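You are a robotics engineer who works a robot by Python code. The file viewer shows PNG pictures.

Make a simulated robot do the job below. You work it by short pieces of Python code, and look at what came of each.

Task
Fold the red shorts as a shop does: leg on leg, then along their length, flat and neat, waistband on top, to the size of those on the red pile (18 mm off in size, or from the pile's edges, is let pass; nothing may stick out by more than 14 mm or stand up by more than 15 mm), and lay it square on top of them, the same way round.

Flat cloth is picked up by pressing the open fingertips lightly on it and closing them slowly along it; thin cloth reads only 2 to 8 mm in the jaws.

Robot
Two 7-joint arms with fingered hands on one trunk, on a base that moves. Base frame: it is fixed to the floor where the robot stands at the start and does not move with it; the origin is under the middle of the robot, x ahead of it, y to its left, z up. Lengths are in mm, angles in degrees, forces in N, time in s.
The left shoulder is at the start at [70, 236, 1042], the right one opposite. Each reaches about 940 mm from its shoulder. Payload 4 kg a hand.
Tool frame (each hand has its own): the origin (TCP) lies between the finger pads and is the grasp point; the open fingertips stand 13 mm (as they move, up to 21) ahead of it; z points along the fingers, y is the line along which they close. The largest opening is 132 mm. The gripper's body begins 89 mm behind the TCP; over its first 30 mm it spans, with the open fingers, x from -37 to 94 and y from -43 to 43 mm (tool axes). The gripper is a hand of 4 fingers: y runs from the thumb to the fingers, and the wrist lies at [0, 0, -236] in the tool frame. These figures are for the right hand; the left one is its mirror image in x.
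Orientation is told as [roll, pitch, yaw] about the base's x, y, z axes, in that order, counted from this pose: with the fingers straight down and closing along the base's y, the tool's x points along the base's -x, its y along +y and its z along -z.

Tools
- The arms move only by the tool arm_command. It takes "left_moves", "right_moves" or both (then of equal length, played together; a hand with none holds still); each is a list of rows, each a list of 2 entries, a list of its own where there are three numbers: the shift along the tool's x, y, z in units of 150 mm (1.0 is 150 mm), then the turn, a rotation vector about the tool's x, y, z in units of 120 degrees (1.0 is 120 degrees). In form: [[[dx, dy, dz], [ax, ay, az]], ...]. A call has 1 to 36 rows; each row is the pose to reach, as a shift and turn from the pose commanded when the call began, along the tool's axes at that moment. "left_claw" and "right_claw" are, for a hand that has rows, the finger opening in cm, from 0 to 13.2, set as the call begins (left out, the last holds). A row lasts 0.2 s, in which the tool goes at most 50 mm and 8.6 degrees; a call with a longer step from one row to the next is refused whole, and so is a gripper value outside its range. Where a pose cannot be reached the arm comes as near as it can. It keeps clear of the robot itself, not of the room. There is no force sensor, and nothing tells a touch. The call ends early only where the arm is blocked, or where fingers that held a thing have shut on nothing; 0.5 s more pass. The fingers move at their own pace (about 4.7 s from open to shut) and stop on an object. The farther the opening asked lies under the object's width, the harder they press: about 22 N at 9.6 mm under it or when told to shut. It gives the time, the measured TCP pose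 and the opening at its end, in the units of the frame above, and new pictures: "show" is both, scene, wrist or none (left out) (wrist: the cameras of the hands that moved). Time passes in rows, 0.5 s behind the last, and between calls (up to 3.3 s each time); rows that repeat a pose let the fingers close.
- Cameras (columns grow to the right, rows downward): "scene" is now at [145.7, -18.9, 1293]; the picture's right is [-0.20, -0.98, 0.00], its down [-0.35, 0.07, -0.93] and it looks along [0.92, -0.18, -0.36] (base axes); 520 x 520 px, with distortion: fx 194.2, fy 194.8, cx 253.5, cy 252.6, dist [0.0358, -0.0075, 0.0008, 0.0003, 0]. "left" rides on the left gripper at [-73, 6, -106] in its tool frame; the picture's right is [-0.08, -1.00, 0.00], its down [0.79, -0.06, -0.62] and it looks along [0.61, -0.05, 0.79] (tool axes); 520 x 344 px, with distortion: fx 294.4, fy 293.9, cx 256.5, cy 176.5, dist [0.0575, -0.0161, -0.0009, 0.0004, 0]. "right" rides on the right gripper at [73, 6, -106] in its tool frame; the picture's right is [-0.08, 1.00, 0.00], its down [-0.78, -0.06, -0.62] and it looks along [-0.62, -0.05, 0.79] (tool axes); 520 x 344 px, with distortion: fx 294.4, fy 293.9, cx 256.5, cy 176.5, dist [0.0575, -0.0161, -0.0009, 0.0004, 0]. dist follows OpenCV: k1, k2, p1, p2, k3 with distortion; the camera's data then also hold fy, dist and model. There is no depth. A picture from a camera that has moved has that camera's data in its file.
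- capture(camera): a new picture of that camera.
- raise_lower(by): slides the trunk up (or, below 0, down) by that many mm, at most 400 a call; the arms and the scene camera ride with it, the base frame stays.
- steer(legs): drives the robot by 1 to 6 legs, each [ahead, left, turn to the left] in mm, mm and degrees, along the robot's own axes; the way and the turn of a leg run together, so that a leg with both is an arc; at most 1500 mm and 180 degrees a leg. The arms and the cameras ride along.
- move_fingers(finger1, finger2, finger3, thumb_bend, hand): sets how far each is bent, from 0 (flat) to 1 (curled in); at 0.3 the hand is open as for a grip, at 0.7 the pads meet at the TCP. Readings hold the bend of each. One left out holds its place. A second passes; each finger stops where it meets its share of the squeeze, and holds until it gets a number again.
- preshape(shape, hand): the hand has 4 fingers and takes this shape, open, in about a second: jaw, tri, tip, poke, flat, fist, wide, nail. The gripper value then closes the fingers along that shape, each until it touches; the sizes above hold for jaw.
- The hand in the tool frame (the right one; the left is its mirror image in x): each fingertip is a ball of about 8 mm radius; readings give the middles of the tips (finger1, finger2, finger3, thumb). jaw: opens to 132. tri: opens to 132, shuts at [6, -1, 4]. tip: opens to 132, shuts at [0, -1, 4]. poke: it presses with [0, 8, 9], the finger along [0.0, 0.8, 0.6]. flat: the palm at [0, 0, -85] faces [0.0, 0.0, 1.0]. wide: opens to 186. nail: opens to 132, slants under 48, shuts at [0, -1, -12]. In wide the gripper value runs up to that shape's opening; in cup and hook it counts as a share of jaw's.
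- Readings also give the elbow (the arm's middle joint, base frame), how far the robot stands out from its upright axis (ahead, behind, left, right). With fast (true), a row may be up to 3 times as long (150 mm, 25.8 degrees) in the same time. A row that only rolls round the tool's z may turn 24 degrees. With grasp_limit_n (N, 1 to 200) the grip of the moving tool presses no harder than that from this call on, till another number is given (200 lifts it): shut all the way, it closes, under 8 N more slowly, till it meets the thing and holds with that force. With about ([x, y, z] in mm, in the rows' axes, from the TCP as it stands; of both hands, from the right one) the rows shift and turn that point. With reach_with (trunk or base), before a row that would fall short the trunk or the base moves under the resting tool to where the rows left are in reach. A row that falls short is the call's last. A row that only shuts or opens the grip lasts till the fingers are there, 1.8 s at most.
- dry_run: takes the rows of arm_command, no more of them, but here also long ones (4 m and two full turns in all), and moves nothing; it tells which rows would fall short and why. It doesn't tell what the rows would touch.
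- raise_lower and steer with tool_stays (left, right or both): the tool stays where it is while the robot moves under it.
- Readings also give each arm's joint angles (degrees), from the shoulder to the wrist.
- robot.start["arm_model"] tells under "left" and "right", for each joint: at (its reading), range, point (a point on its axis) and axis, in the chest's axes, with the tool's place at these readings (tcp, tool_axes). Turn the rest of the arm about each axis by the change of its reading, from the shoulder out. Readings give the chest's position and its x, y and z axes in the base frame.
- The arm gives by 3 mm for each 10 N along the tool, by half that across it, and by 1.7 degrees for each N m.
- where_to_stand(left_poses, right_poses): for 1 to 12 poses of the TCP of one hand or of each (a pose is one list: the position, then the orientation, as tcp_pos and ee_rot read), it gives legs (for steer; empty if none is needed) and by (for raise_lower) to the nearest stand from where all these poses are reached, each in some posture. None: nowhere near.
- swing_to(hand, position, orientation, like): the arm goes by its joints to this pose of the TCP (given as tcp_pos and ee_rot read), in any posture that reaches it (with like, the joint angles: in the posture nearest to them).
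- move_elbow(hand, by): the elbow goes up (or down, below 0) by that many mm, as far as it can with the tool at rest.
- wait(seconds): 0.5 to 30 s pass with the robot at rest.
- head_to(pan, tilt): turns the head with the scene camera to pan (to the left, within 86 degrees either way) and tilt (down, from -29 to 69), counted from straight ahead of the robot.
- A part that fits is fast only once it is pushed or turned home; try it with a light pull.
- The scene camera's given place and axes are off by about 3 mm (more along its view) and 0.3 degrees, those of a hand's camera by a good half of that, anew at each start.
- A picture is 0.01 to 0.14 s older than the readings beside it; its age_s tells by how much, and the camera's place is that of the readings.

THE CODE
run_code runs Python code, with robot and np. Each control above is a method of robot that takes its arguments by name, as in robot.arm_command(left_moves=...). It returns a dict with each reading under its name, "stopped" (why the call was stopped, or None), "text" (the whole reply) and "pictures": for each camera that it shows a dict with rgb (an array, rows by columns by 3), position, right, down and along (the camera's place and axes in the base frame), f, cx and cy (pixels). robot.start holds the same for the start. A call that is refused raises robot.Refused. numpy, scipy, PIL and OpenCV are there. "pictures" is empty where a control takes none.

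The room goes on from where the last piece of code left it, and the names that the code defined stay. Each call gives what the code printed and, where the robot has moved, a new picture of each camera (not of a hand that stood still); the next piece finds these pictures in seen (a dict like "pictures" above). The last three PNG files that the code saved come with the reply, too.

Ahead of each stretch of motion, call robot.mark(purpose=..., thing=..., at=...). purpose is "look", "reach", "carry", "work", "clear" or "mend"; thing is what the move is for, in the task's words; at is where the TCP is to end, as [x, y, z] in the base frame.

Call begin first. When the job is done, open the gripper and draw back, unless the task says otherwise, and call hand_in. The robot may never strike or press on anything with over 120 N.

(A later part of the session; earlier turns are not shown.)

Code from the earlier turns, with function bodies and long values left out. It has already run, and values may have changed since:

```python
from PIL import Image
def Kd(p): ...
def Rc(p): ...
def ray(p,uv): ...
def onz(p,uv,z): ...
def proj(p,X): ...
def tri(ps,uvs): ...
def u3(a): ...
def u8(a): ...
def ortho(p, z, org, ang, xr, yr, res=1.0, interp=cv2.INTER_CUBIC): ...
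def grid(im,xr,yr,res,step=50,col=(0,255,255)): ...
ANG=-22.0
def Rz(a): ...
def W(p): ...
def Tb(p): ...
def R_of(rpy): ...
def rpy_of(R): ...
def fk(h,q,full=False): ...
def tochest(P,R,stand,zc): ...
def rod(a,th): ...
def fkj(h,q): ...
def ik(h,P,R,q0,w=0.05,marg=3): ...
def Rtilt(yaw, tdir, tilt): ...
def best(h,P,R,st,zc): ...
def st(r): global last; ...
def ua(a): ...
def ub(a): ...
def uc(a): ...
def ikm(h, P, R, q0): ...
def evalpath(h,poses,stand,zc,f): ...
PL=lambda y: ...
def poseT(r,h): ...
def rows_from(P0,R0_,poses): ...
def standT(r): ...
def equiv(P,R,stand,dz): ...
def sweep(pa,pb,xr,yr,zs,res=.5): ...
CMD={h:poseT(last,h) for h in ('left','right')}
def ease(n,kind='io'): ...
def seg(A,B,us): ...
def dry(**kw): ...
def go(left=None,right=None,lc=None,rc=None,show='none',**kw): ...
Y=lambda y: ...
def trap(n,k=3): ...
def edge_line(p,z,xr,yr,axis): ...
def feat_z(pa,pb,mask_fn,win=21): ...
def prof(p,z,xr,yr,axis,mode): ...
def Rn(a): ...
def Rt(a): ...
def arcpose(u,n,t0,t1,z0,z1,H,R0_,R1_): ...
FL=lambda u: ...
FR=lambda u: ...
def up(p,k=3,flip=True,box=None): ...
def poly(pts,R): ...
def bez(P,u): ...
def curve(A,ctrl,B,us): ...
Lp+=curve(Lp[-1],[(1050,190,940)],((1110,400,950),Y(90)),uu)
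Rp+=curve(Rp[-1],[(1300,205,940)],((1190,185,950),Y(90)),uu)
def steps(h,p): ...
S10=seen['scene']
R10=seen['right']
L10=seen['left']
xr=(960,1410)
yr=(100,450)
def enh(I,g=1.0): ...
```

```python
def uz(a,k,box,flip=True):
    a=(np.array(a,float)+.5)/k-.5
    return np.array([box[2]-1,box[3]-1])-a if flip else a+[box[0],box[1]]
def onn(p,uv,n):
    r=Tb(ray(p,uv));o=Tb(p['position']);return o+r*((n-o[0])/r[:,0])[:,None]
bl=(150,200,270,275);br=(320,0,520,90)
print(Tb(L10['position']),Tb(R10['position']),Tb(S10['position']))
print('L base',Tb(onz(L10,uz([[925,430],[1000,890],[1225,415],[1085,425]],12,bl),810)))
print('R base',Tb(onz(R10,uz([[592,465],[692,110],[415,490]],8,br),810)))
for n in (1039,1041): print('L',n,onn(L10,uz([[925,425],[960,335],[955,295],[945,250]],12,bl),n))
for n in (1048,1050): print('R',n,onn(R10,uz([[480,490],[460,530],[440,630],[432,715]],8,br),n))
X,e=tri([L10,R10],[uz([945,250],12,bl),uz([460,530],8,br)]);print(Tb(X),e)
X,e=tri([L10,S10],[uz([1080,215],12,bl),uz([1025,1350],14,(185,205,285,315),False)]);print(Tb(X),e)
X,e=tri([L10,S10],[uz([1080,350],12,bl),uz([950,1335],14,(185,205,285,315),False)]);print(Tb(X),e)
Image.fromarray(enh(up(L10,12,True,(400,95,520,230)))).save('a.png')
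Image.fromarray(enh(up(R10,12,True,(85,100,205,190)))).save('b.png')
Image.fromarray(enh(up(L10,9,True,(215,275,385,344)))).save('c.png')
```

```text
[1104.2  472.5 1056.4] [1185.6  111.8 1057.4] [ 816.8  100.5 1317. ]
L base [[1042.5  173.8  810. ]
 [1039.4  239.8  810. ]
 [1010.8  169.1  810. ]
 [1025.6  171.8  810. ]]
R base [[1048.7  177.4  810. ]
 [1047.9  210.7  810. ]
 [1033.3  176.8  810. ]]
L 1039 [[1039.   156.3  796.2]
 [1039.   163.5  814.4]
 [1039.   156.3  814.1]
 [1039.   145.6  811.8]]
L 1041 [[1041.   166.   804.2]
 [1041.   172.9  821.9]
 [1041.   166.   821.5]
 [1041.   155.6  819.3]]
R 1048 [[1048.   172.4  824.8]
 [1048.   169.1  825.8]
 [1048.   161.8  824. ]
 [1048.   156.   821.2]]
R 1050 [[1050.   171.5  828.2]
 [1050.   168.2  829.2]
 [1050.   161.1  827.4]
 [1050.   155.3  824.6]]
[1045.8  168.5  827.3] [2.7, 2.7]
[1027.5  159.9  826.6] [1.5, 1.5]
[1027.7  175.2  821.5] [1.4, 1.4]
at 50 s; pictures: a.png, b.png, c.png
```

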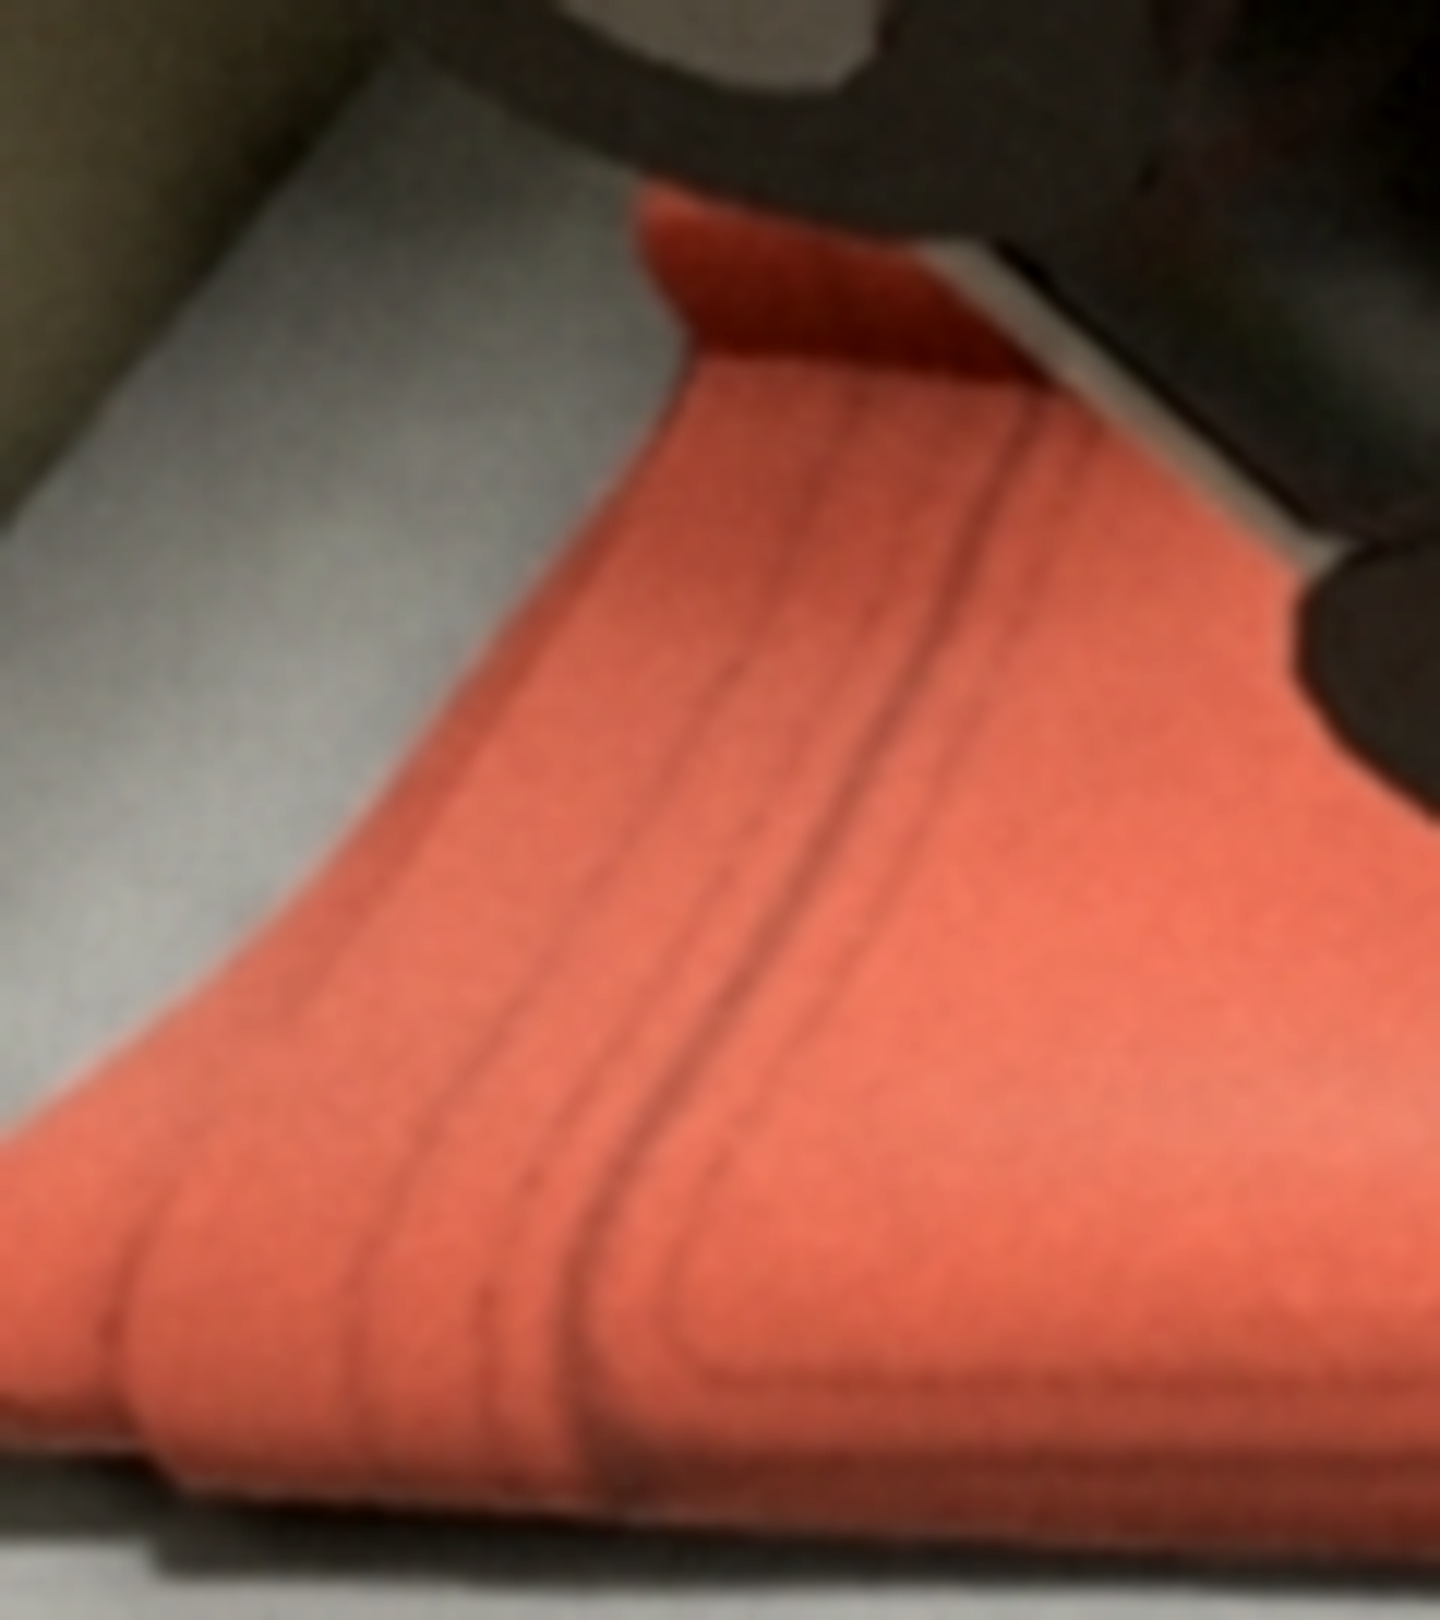

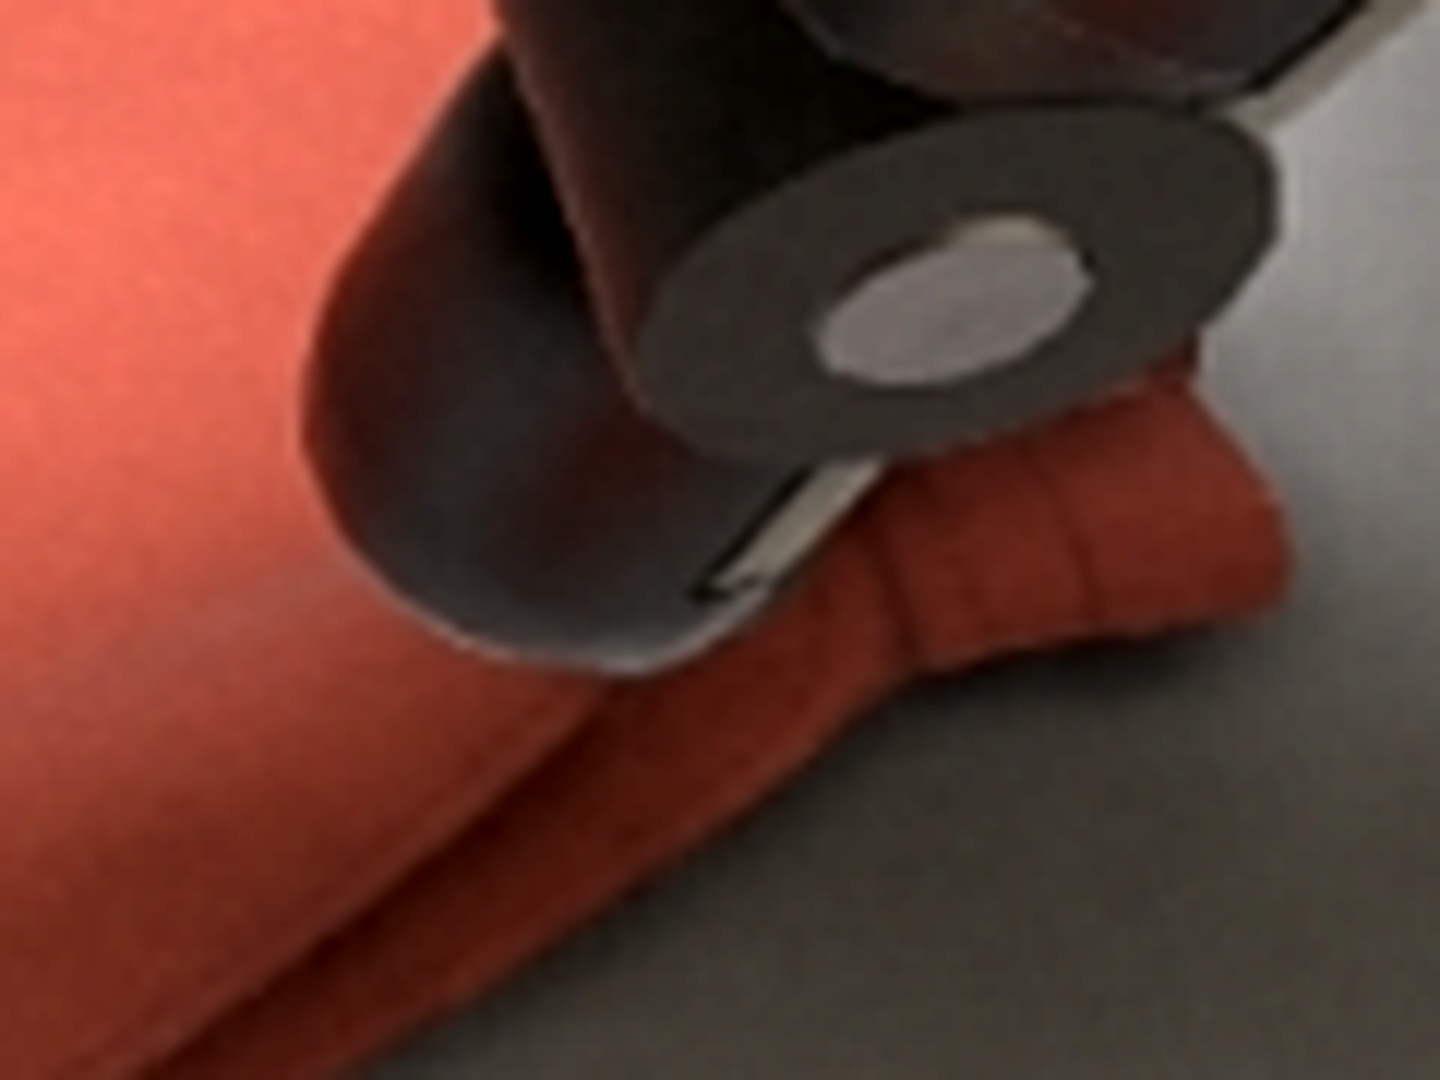

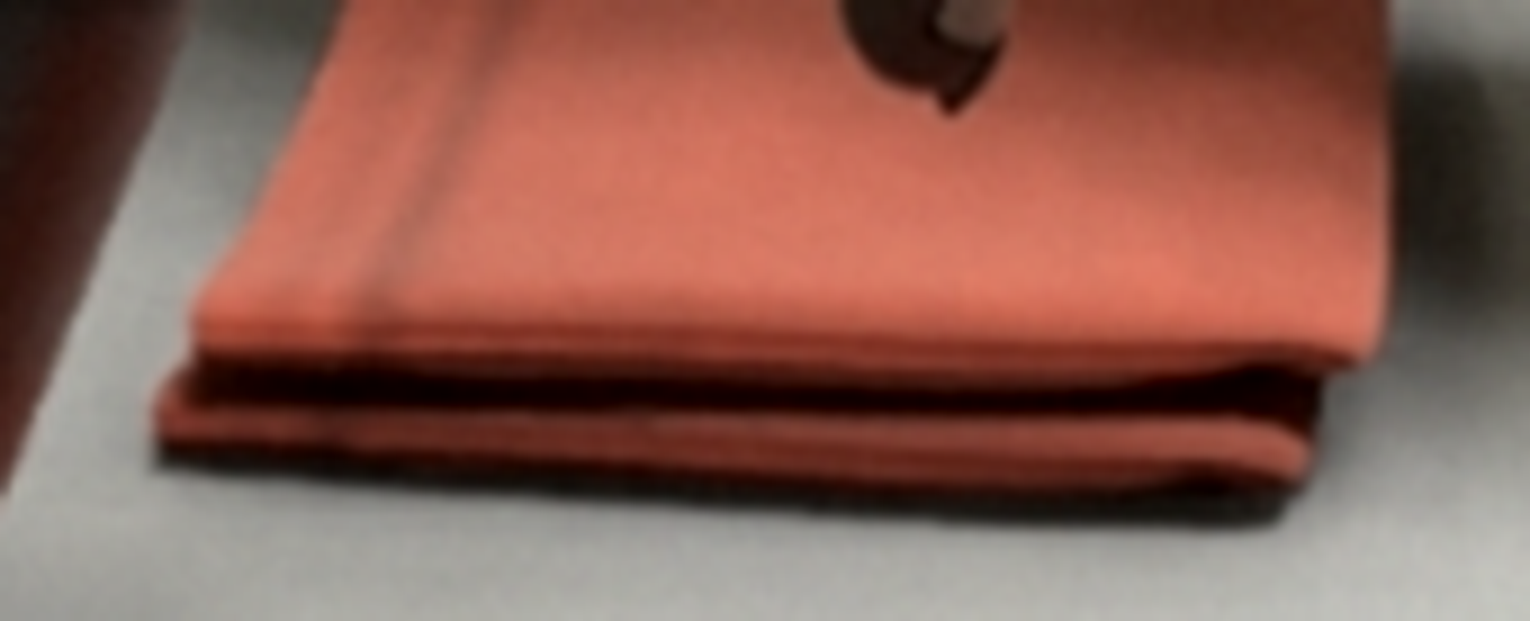

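```python
u=trap(14,3)
Lp=curve(CMD['left'],[(1060,240,930)],((1054,204,852),Y(180)),u)
Rp=curve(CMD['right'],[(1300,270,930)],((1320,296,856),Y(0)),u)
dry(left=Lp,right=Rp);print(steps('left',Lp),steps('right',Rp))
robot.mark(purpose='mend',thing='red shorts',at=W([1054,204,822]).tolist())
r=go(left=Lp,right=Rp,lc=1.4,rc=1.4)
```

```text
every row is in reach
left fingertips at the last pose, as now bent (base frame): [[1015.0, -238.0, 847.0], [1037.0, -246.0, 847.0], [1058.0, -255.0, 847.0], [1070.0, -165.0, 849.0]]
right fingertips at the last pose, as now bent (base frame): [[1330.0, -172.0, 851.0], [1351.0, -180.0, 851.0], [1372.0, -189.0, 851.0], [1318.0, -261.0, 852.0]]
(np.float64(25.6), np.float64(7.5)) (np.float64(21.4), np.float64(7.5))
t 53.4 stopped None base [676.1, -241.3, 34.9] [717.3  29.5] chest z 1113.2
  left T [1053.1  202.4  852.3] rpyT [ -0.2  -0.1 180. ] open 13.9 q [114, -20, -98, 94, -72, 20, 59]
  right T [1320.1  295.5  856.3] rpyT [-0.1 -0.1 -0.2] open 15.2 q [123, 48, -131, 95, -74, 20, 99]
    left meas-cmd [-0.9 -1.6  0.3] tips [[-23.2, 15.4, 4.7], [-0.4, 14.9, 5.0], [23.2, 14.9, 5.6], [-0.7, -16.3, 2.9]]
    right meas-cmd [ 0.1 -0.5  0.3] tips [[23.1, 15.1, 5.0], [0.1, 15.0, 5.7], [-22.4, 15.4, 4.8], [0.0, -15.5, 3.4]]
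at 53 s; pictures: scene, right, left
```

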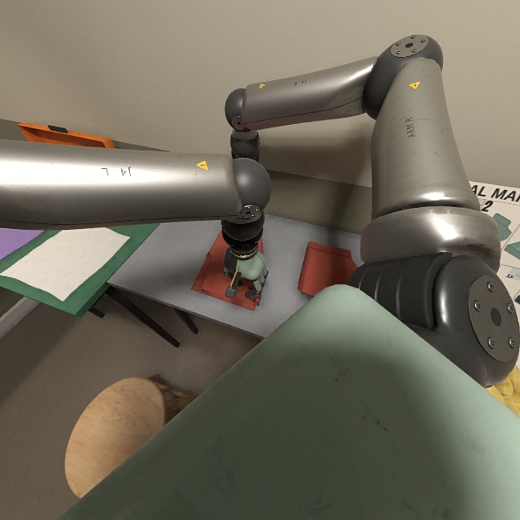

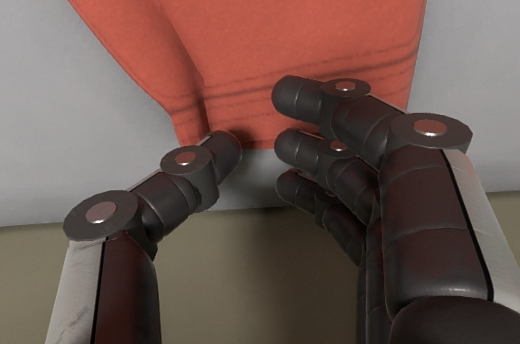

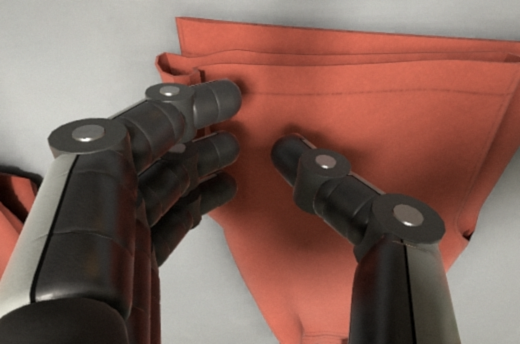

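```python
S11=seen['scene'];R11=seen['right'];L11=seen['left']
Image.fromarray(enh(up(L11,12,True,(140,5,270,105)))).save('a.png')
Image.fromarray(enh(up(R11,7,True,(70,0,290,170)))).save('b.png')
xr=(990,1370);yr=(120,400)
Image.fromarray(np.hstack([grid(ortho(p,811,(0,0),ANG,xr,yr,.35),xr,yr,.35,20) for p in (L11,R11)])).save('c.png')
```

```text
at 53 s; pictures: a.png, b.png, c.png
```

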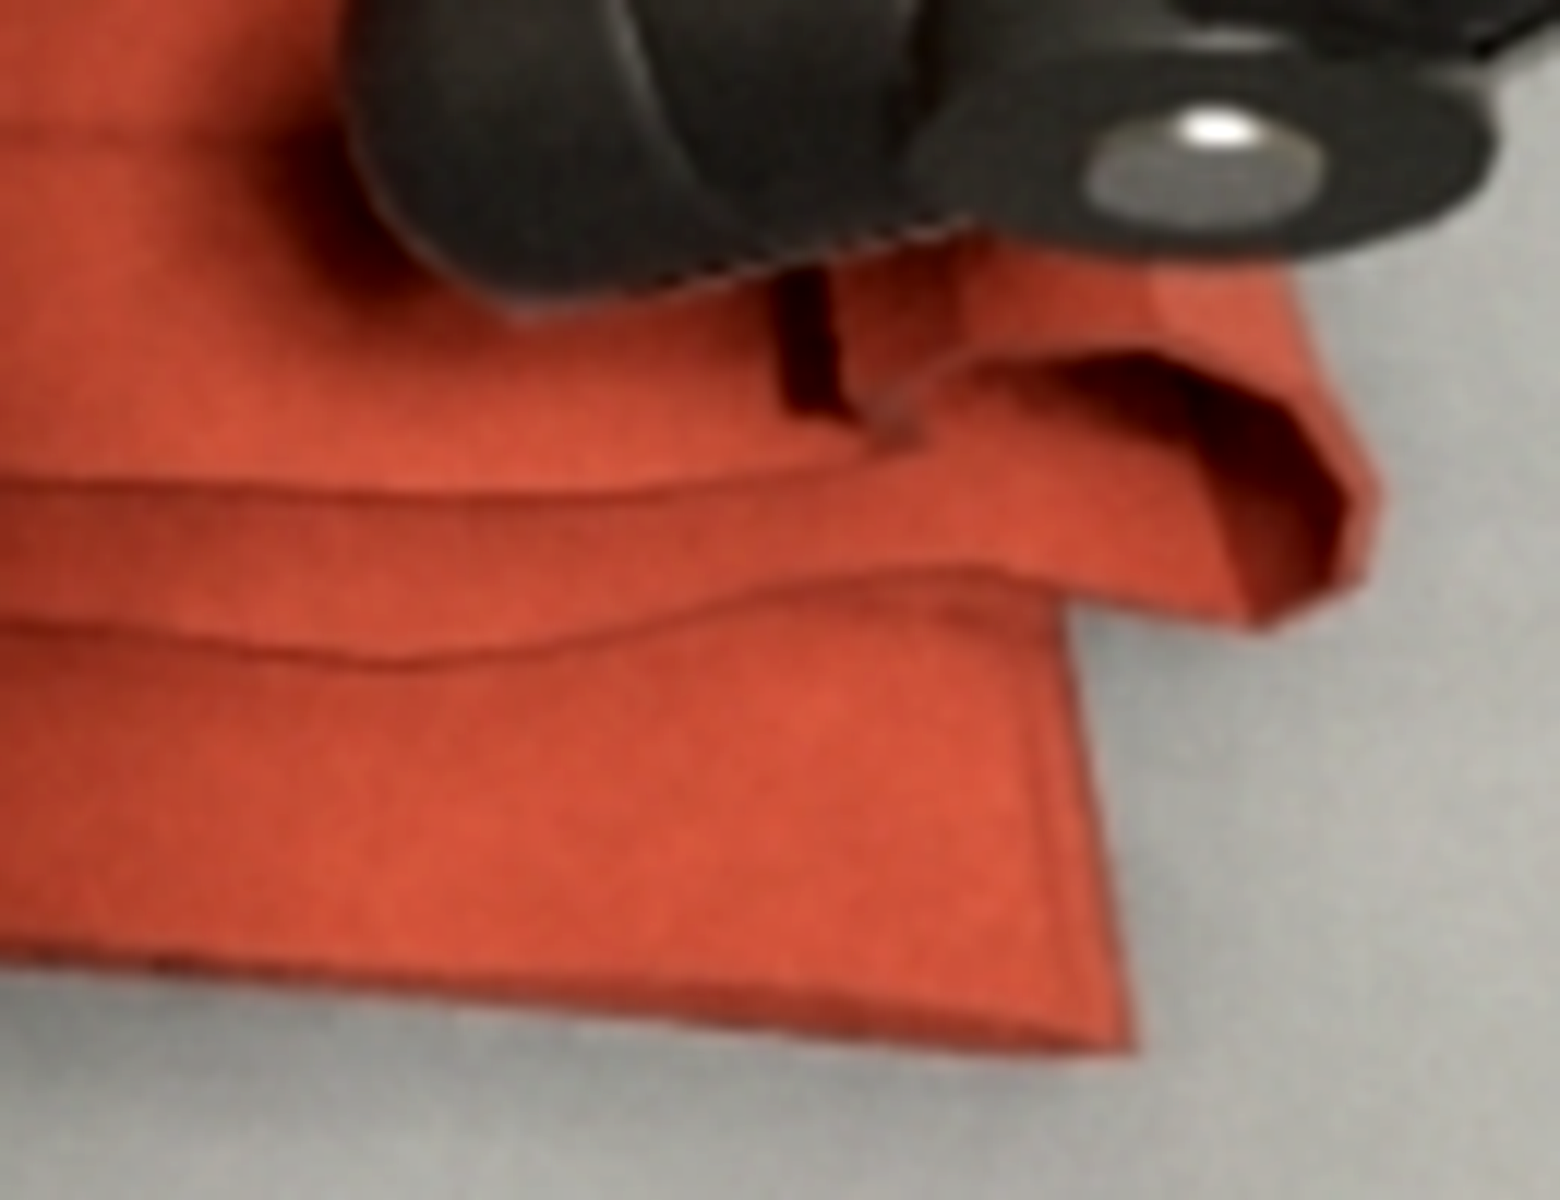

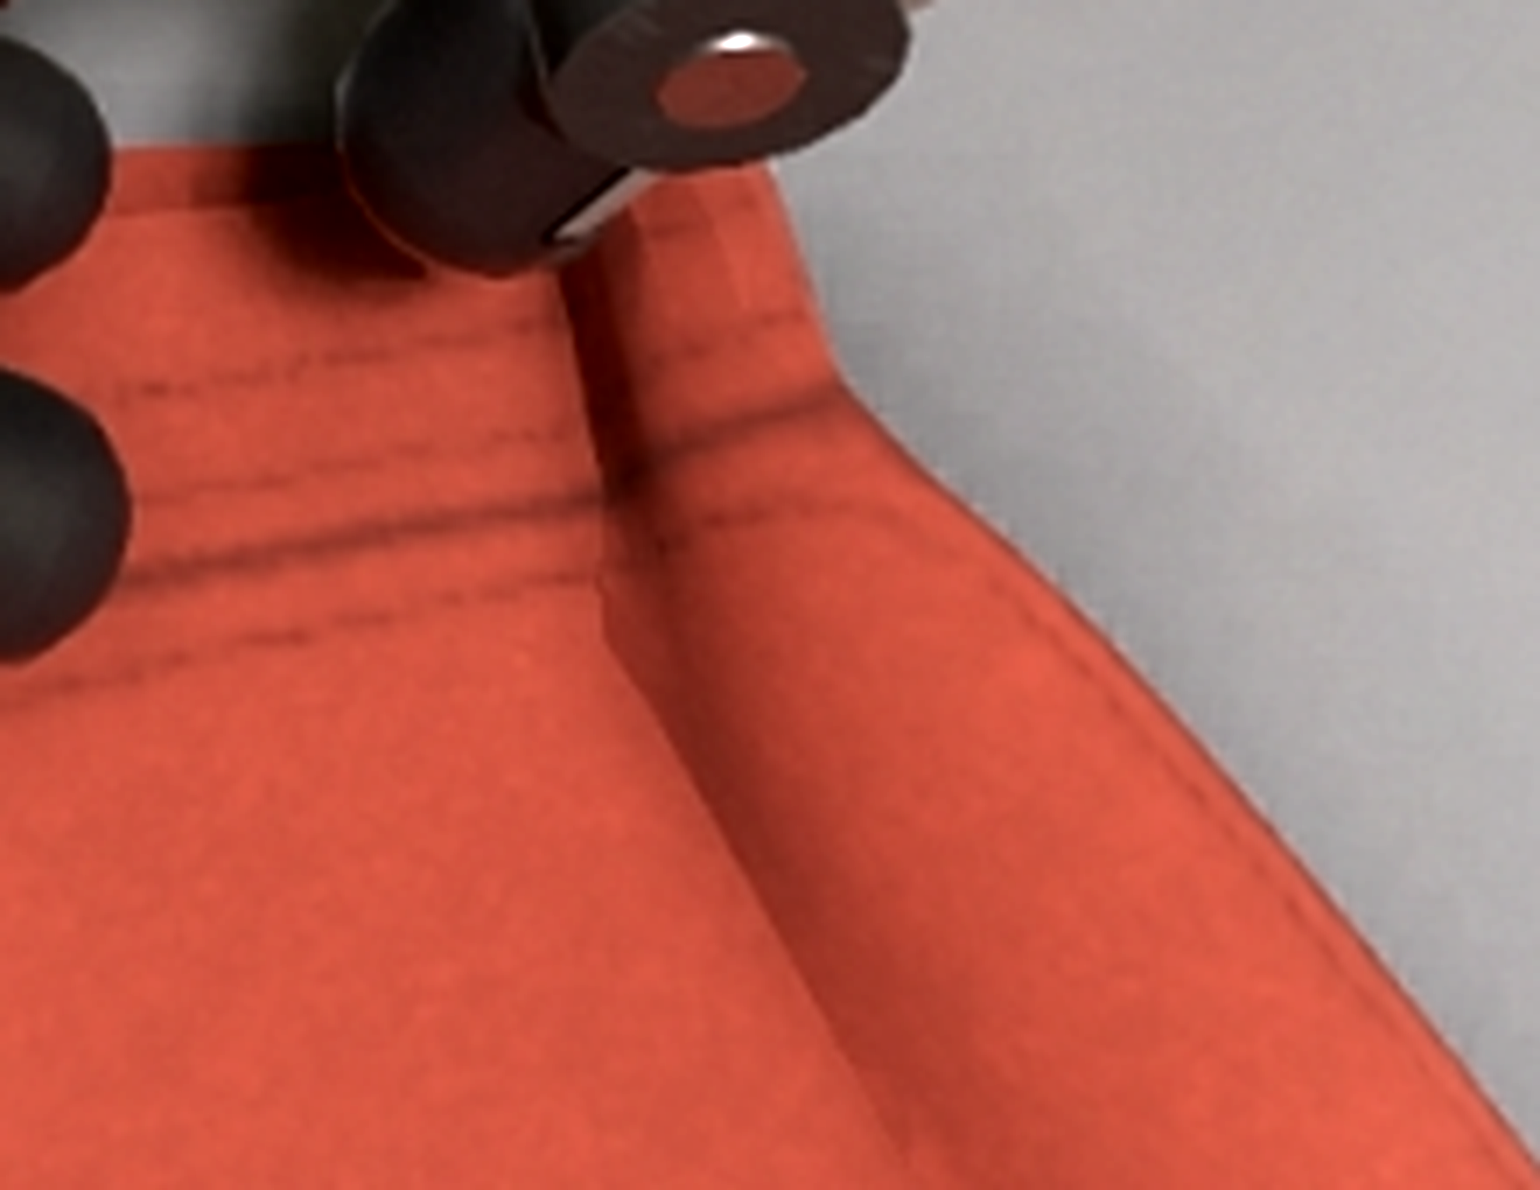

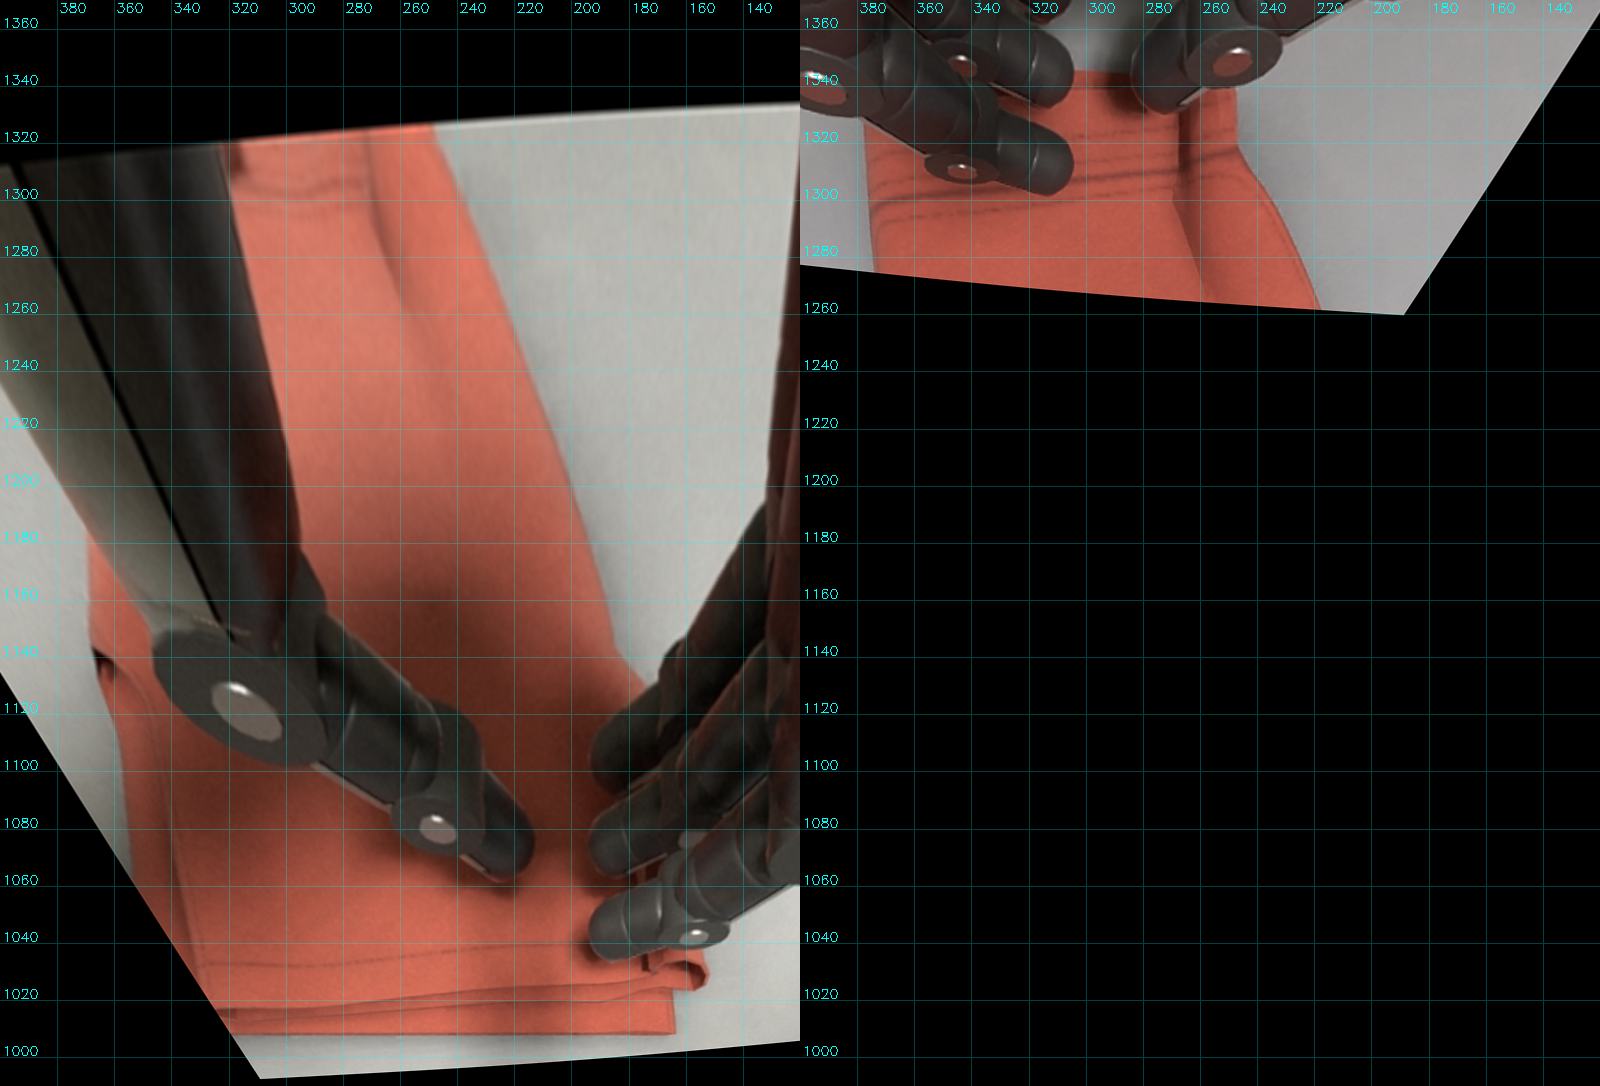

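```python
u=ease(6,'io')**.8
r=go(left=seg(CMD['left'],((1055,210,819.5),Rn(-2)@Y(180)),u),right=seg(CMD['right'],((1318,299,820),Y(0)),u))
```

```text
t 55.1 stopped None base [676.1, -241.3, 34.9] [717.3  29.5] chest z 1112.9
  left T [1054.1  208.1  820.6] rpyT [   1.9    0.2 -179.9] open 13.9 q [109, -19, -102, 94, -69, 18, 58]
  right T [1318.4  298.9  822.9] rpyT [ 0.  -0.2 -0.1] open 14.9 q [119, 48, -130, 94, -71, 17, 100]
    left meas-cmd [-0.9 -1.9  1.1] tips [[-23.2, 15.4, 4.7], [-0.4, 14.9, 5.0], [23.2, 14.9, 5.6], [-0.7, -16.3, 2.9]]
    right meas-cmd [ 0.4 -0.1  2.9] tips [[23.1, 15.1, 5.0], [0.1, 15.0, 5.7], [-22.4, 15.4, 4.8], [-0.8, -17.4, 2.7]]
at 55 s; pictures: scene, right, left
```

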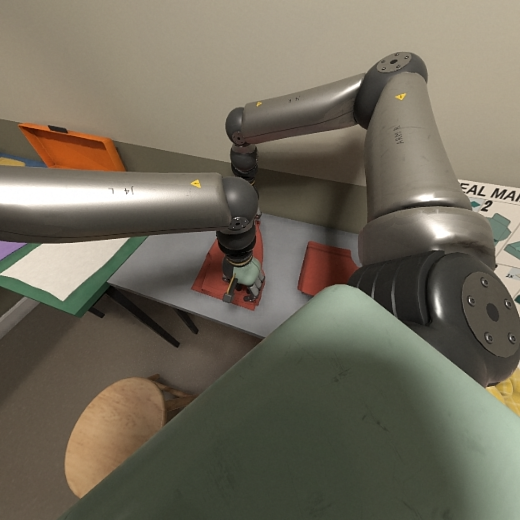

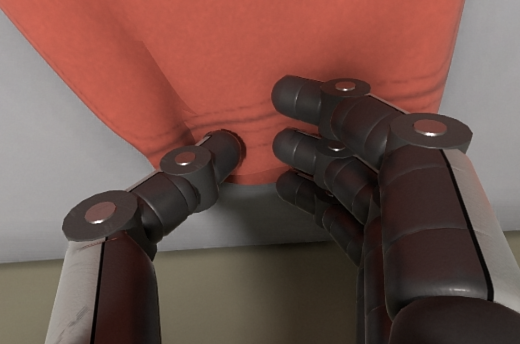

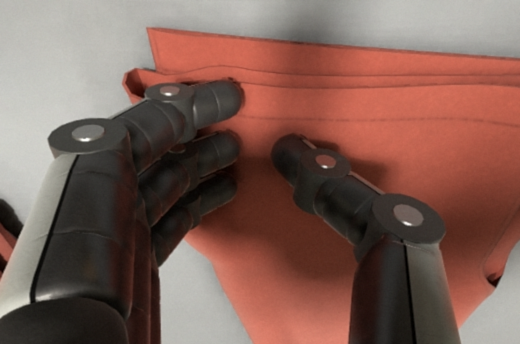

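```python
Lp=[];Rp=[]
for i in range(1,12):
    a=min(2.8*i,26);b=min(2.8*i,23)
    Lp.append((np.array([1055,210-a,817.5]),Rn(-2+1.2*a/26)@Y(180)))
    Rp.append((np.array([1318,299-b,820.]),Rn(-1.5+1.0*b/23)@Y(0)))
for dz in (8,22,36,42):
    Lp.append((np.array([1055,184+dz*.5,817.5+dz]),Y(180)));Rp.append((np.array([1318-dz*.3,276,820.+dz]),Y(0)))
dry(left=Lp,right=Rp)
robot.mark(purpose='mend',thing='red shorts',at=W([1055,184,818]).tolist())
```

```text
every row is in reach
left fingertips at the last pose, as now bent (base frame): [[1027.0, -211.0, 855.0], [1048.0, -220.0, 855.0], [1070.0, -229.0, 855.0], [1060.0, -191.0, 857.0]]
right fingertips at the last pose, as now bent (base frame): [[1298.0, -211.0, 857.0], [1319.0, -219.0, 857.0], [1341.0, -228.0, 857.0], [1307.0, -249.0, 859.0]]
at 55 s; pictures: scene
```

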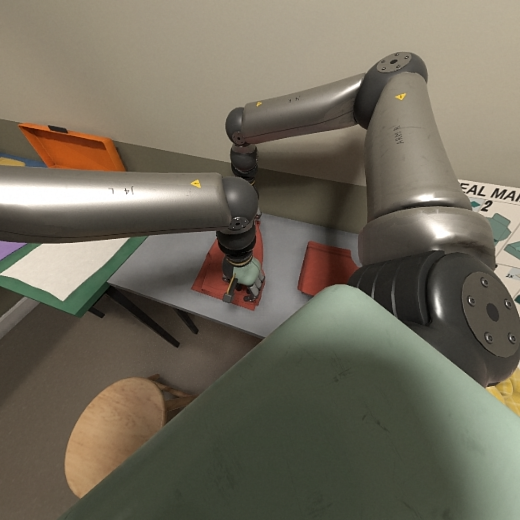

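```python
r=go(left=Lp,right=Rp,lc=6.6,rc=6.0)
```

```text
t 58.6 stopped None base [676.1, -241.3, 34.9] [717.3  29.5] chest z 1112.2
  left T [1053.8  203.4  860.3] rpyT [   0.1   -0.1 -179.8] open 65.1 q [116, -20, -99, 95, -70, 23, 60]
  right T [1305.6  275.9  862.7] rpyT [-0.2  0.1 -0.1] open 51.8 q [125, 52, -129, 100, -76, 19, 100]
    left meas-cmd [-1.2 -1.6  0.8] tips [[-22.1, 41.9, 6.0], [-0.1, 41.5, 4.0], [23.0, 40.3, 4.6], [-0.2, -41.6, 3.7]]
    right meas-cmd [ 0.2 -0.1  0.7] tips [[22.7, 34.0, 5.3], [0.2, 33.8, 5.2], [-22.0, 33.9, 4.6], [0.2, -35.6, 4.4]]
at 59 s; pictures: scene, right, left
```

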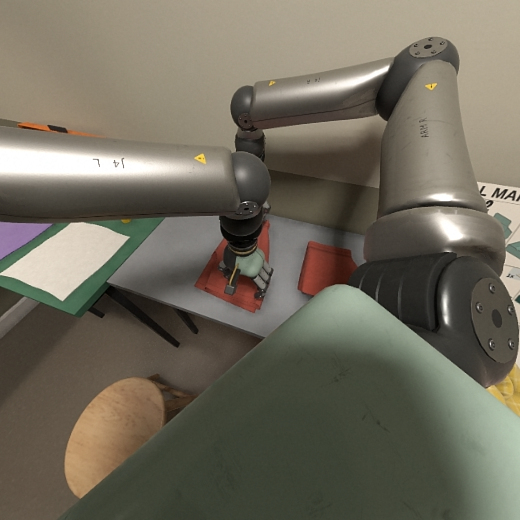

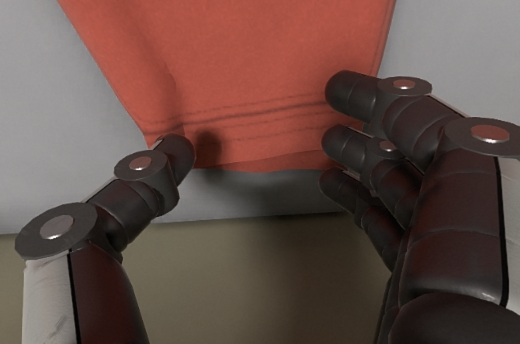

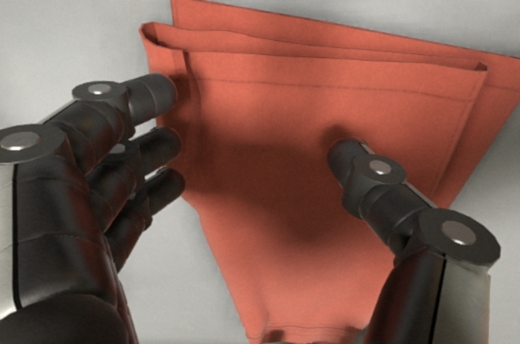

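```python
S12=seen['scene'];R12=seen['right'];L12=seen['left']
Image.fromarray(np.vstack([enh(up(L12,3)),enh(up(R12,3,True,(0,0,520,230)))])).save('a.png')
xr=(970,1390);yr=(100,400)
Image.fromarray(np.hstack([grid(ortho(p,811,(0,0),ANG,xr,yr,.5),xr,yr,.5,20) for p in (S12,L12,R12)])).save('c.png')
Image.fromarray(enh(up(L12,10,True,(125,0,260,130)))).save('b.png')
```

```text
at 59 s; pictures: a.png, c.png, b.png
```

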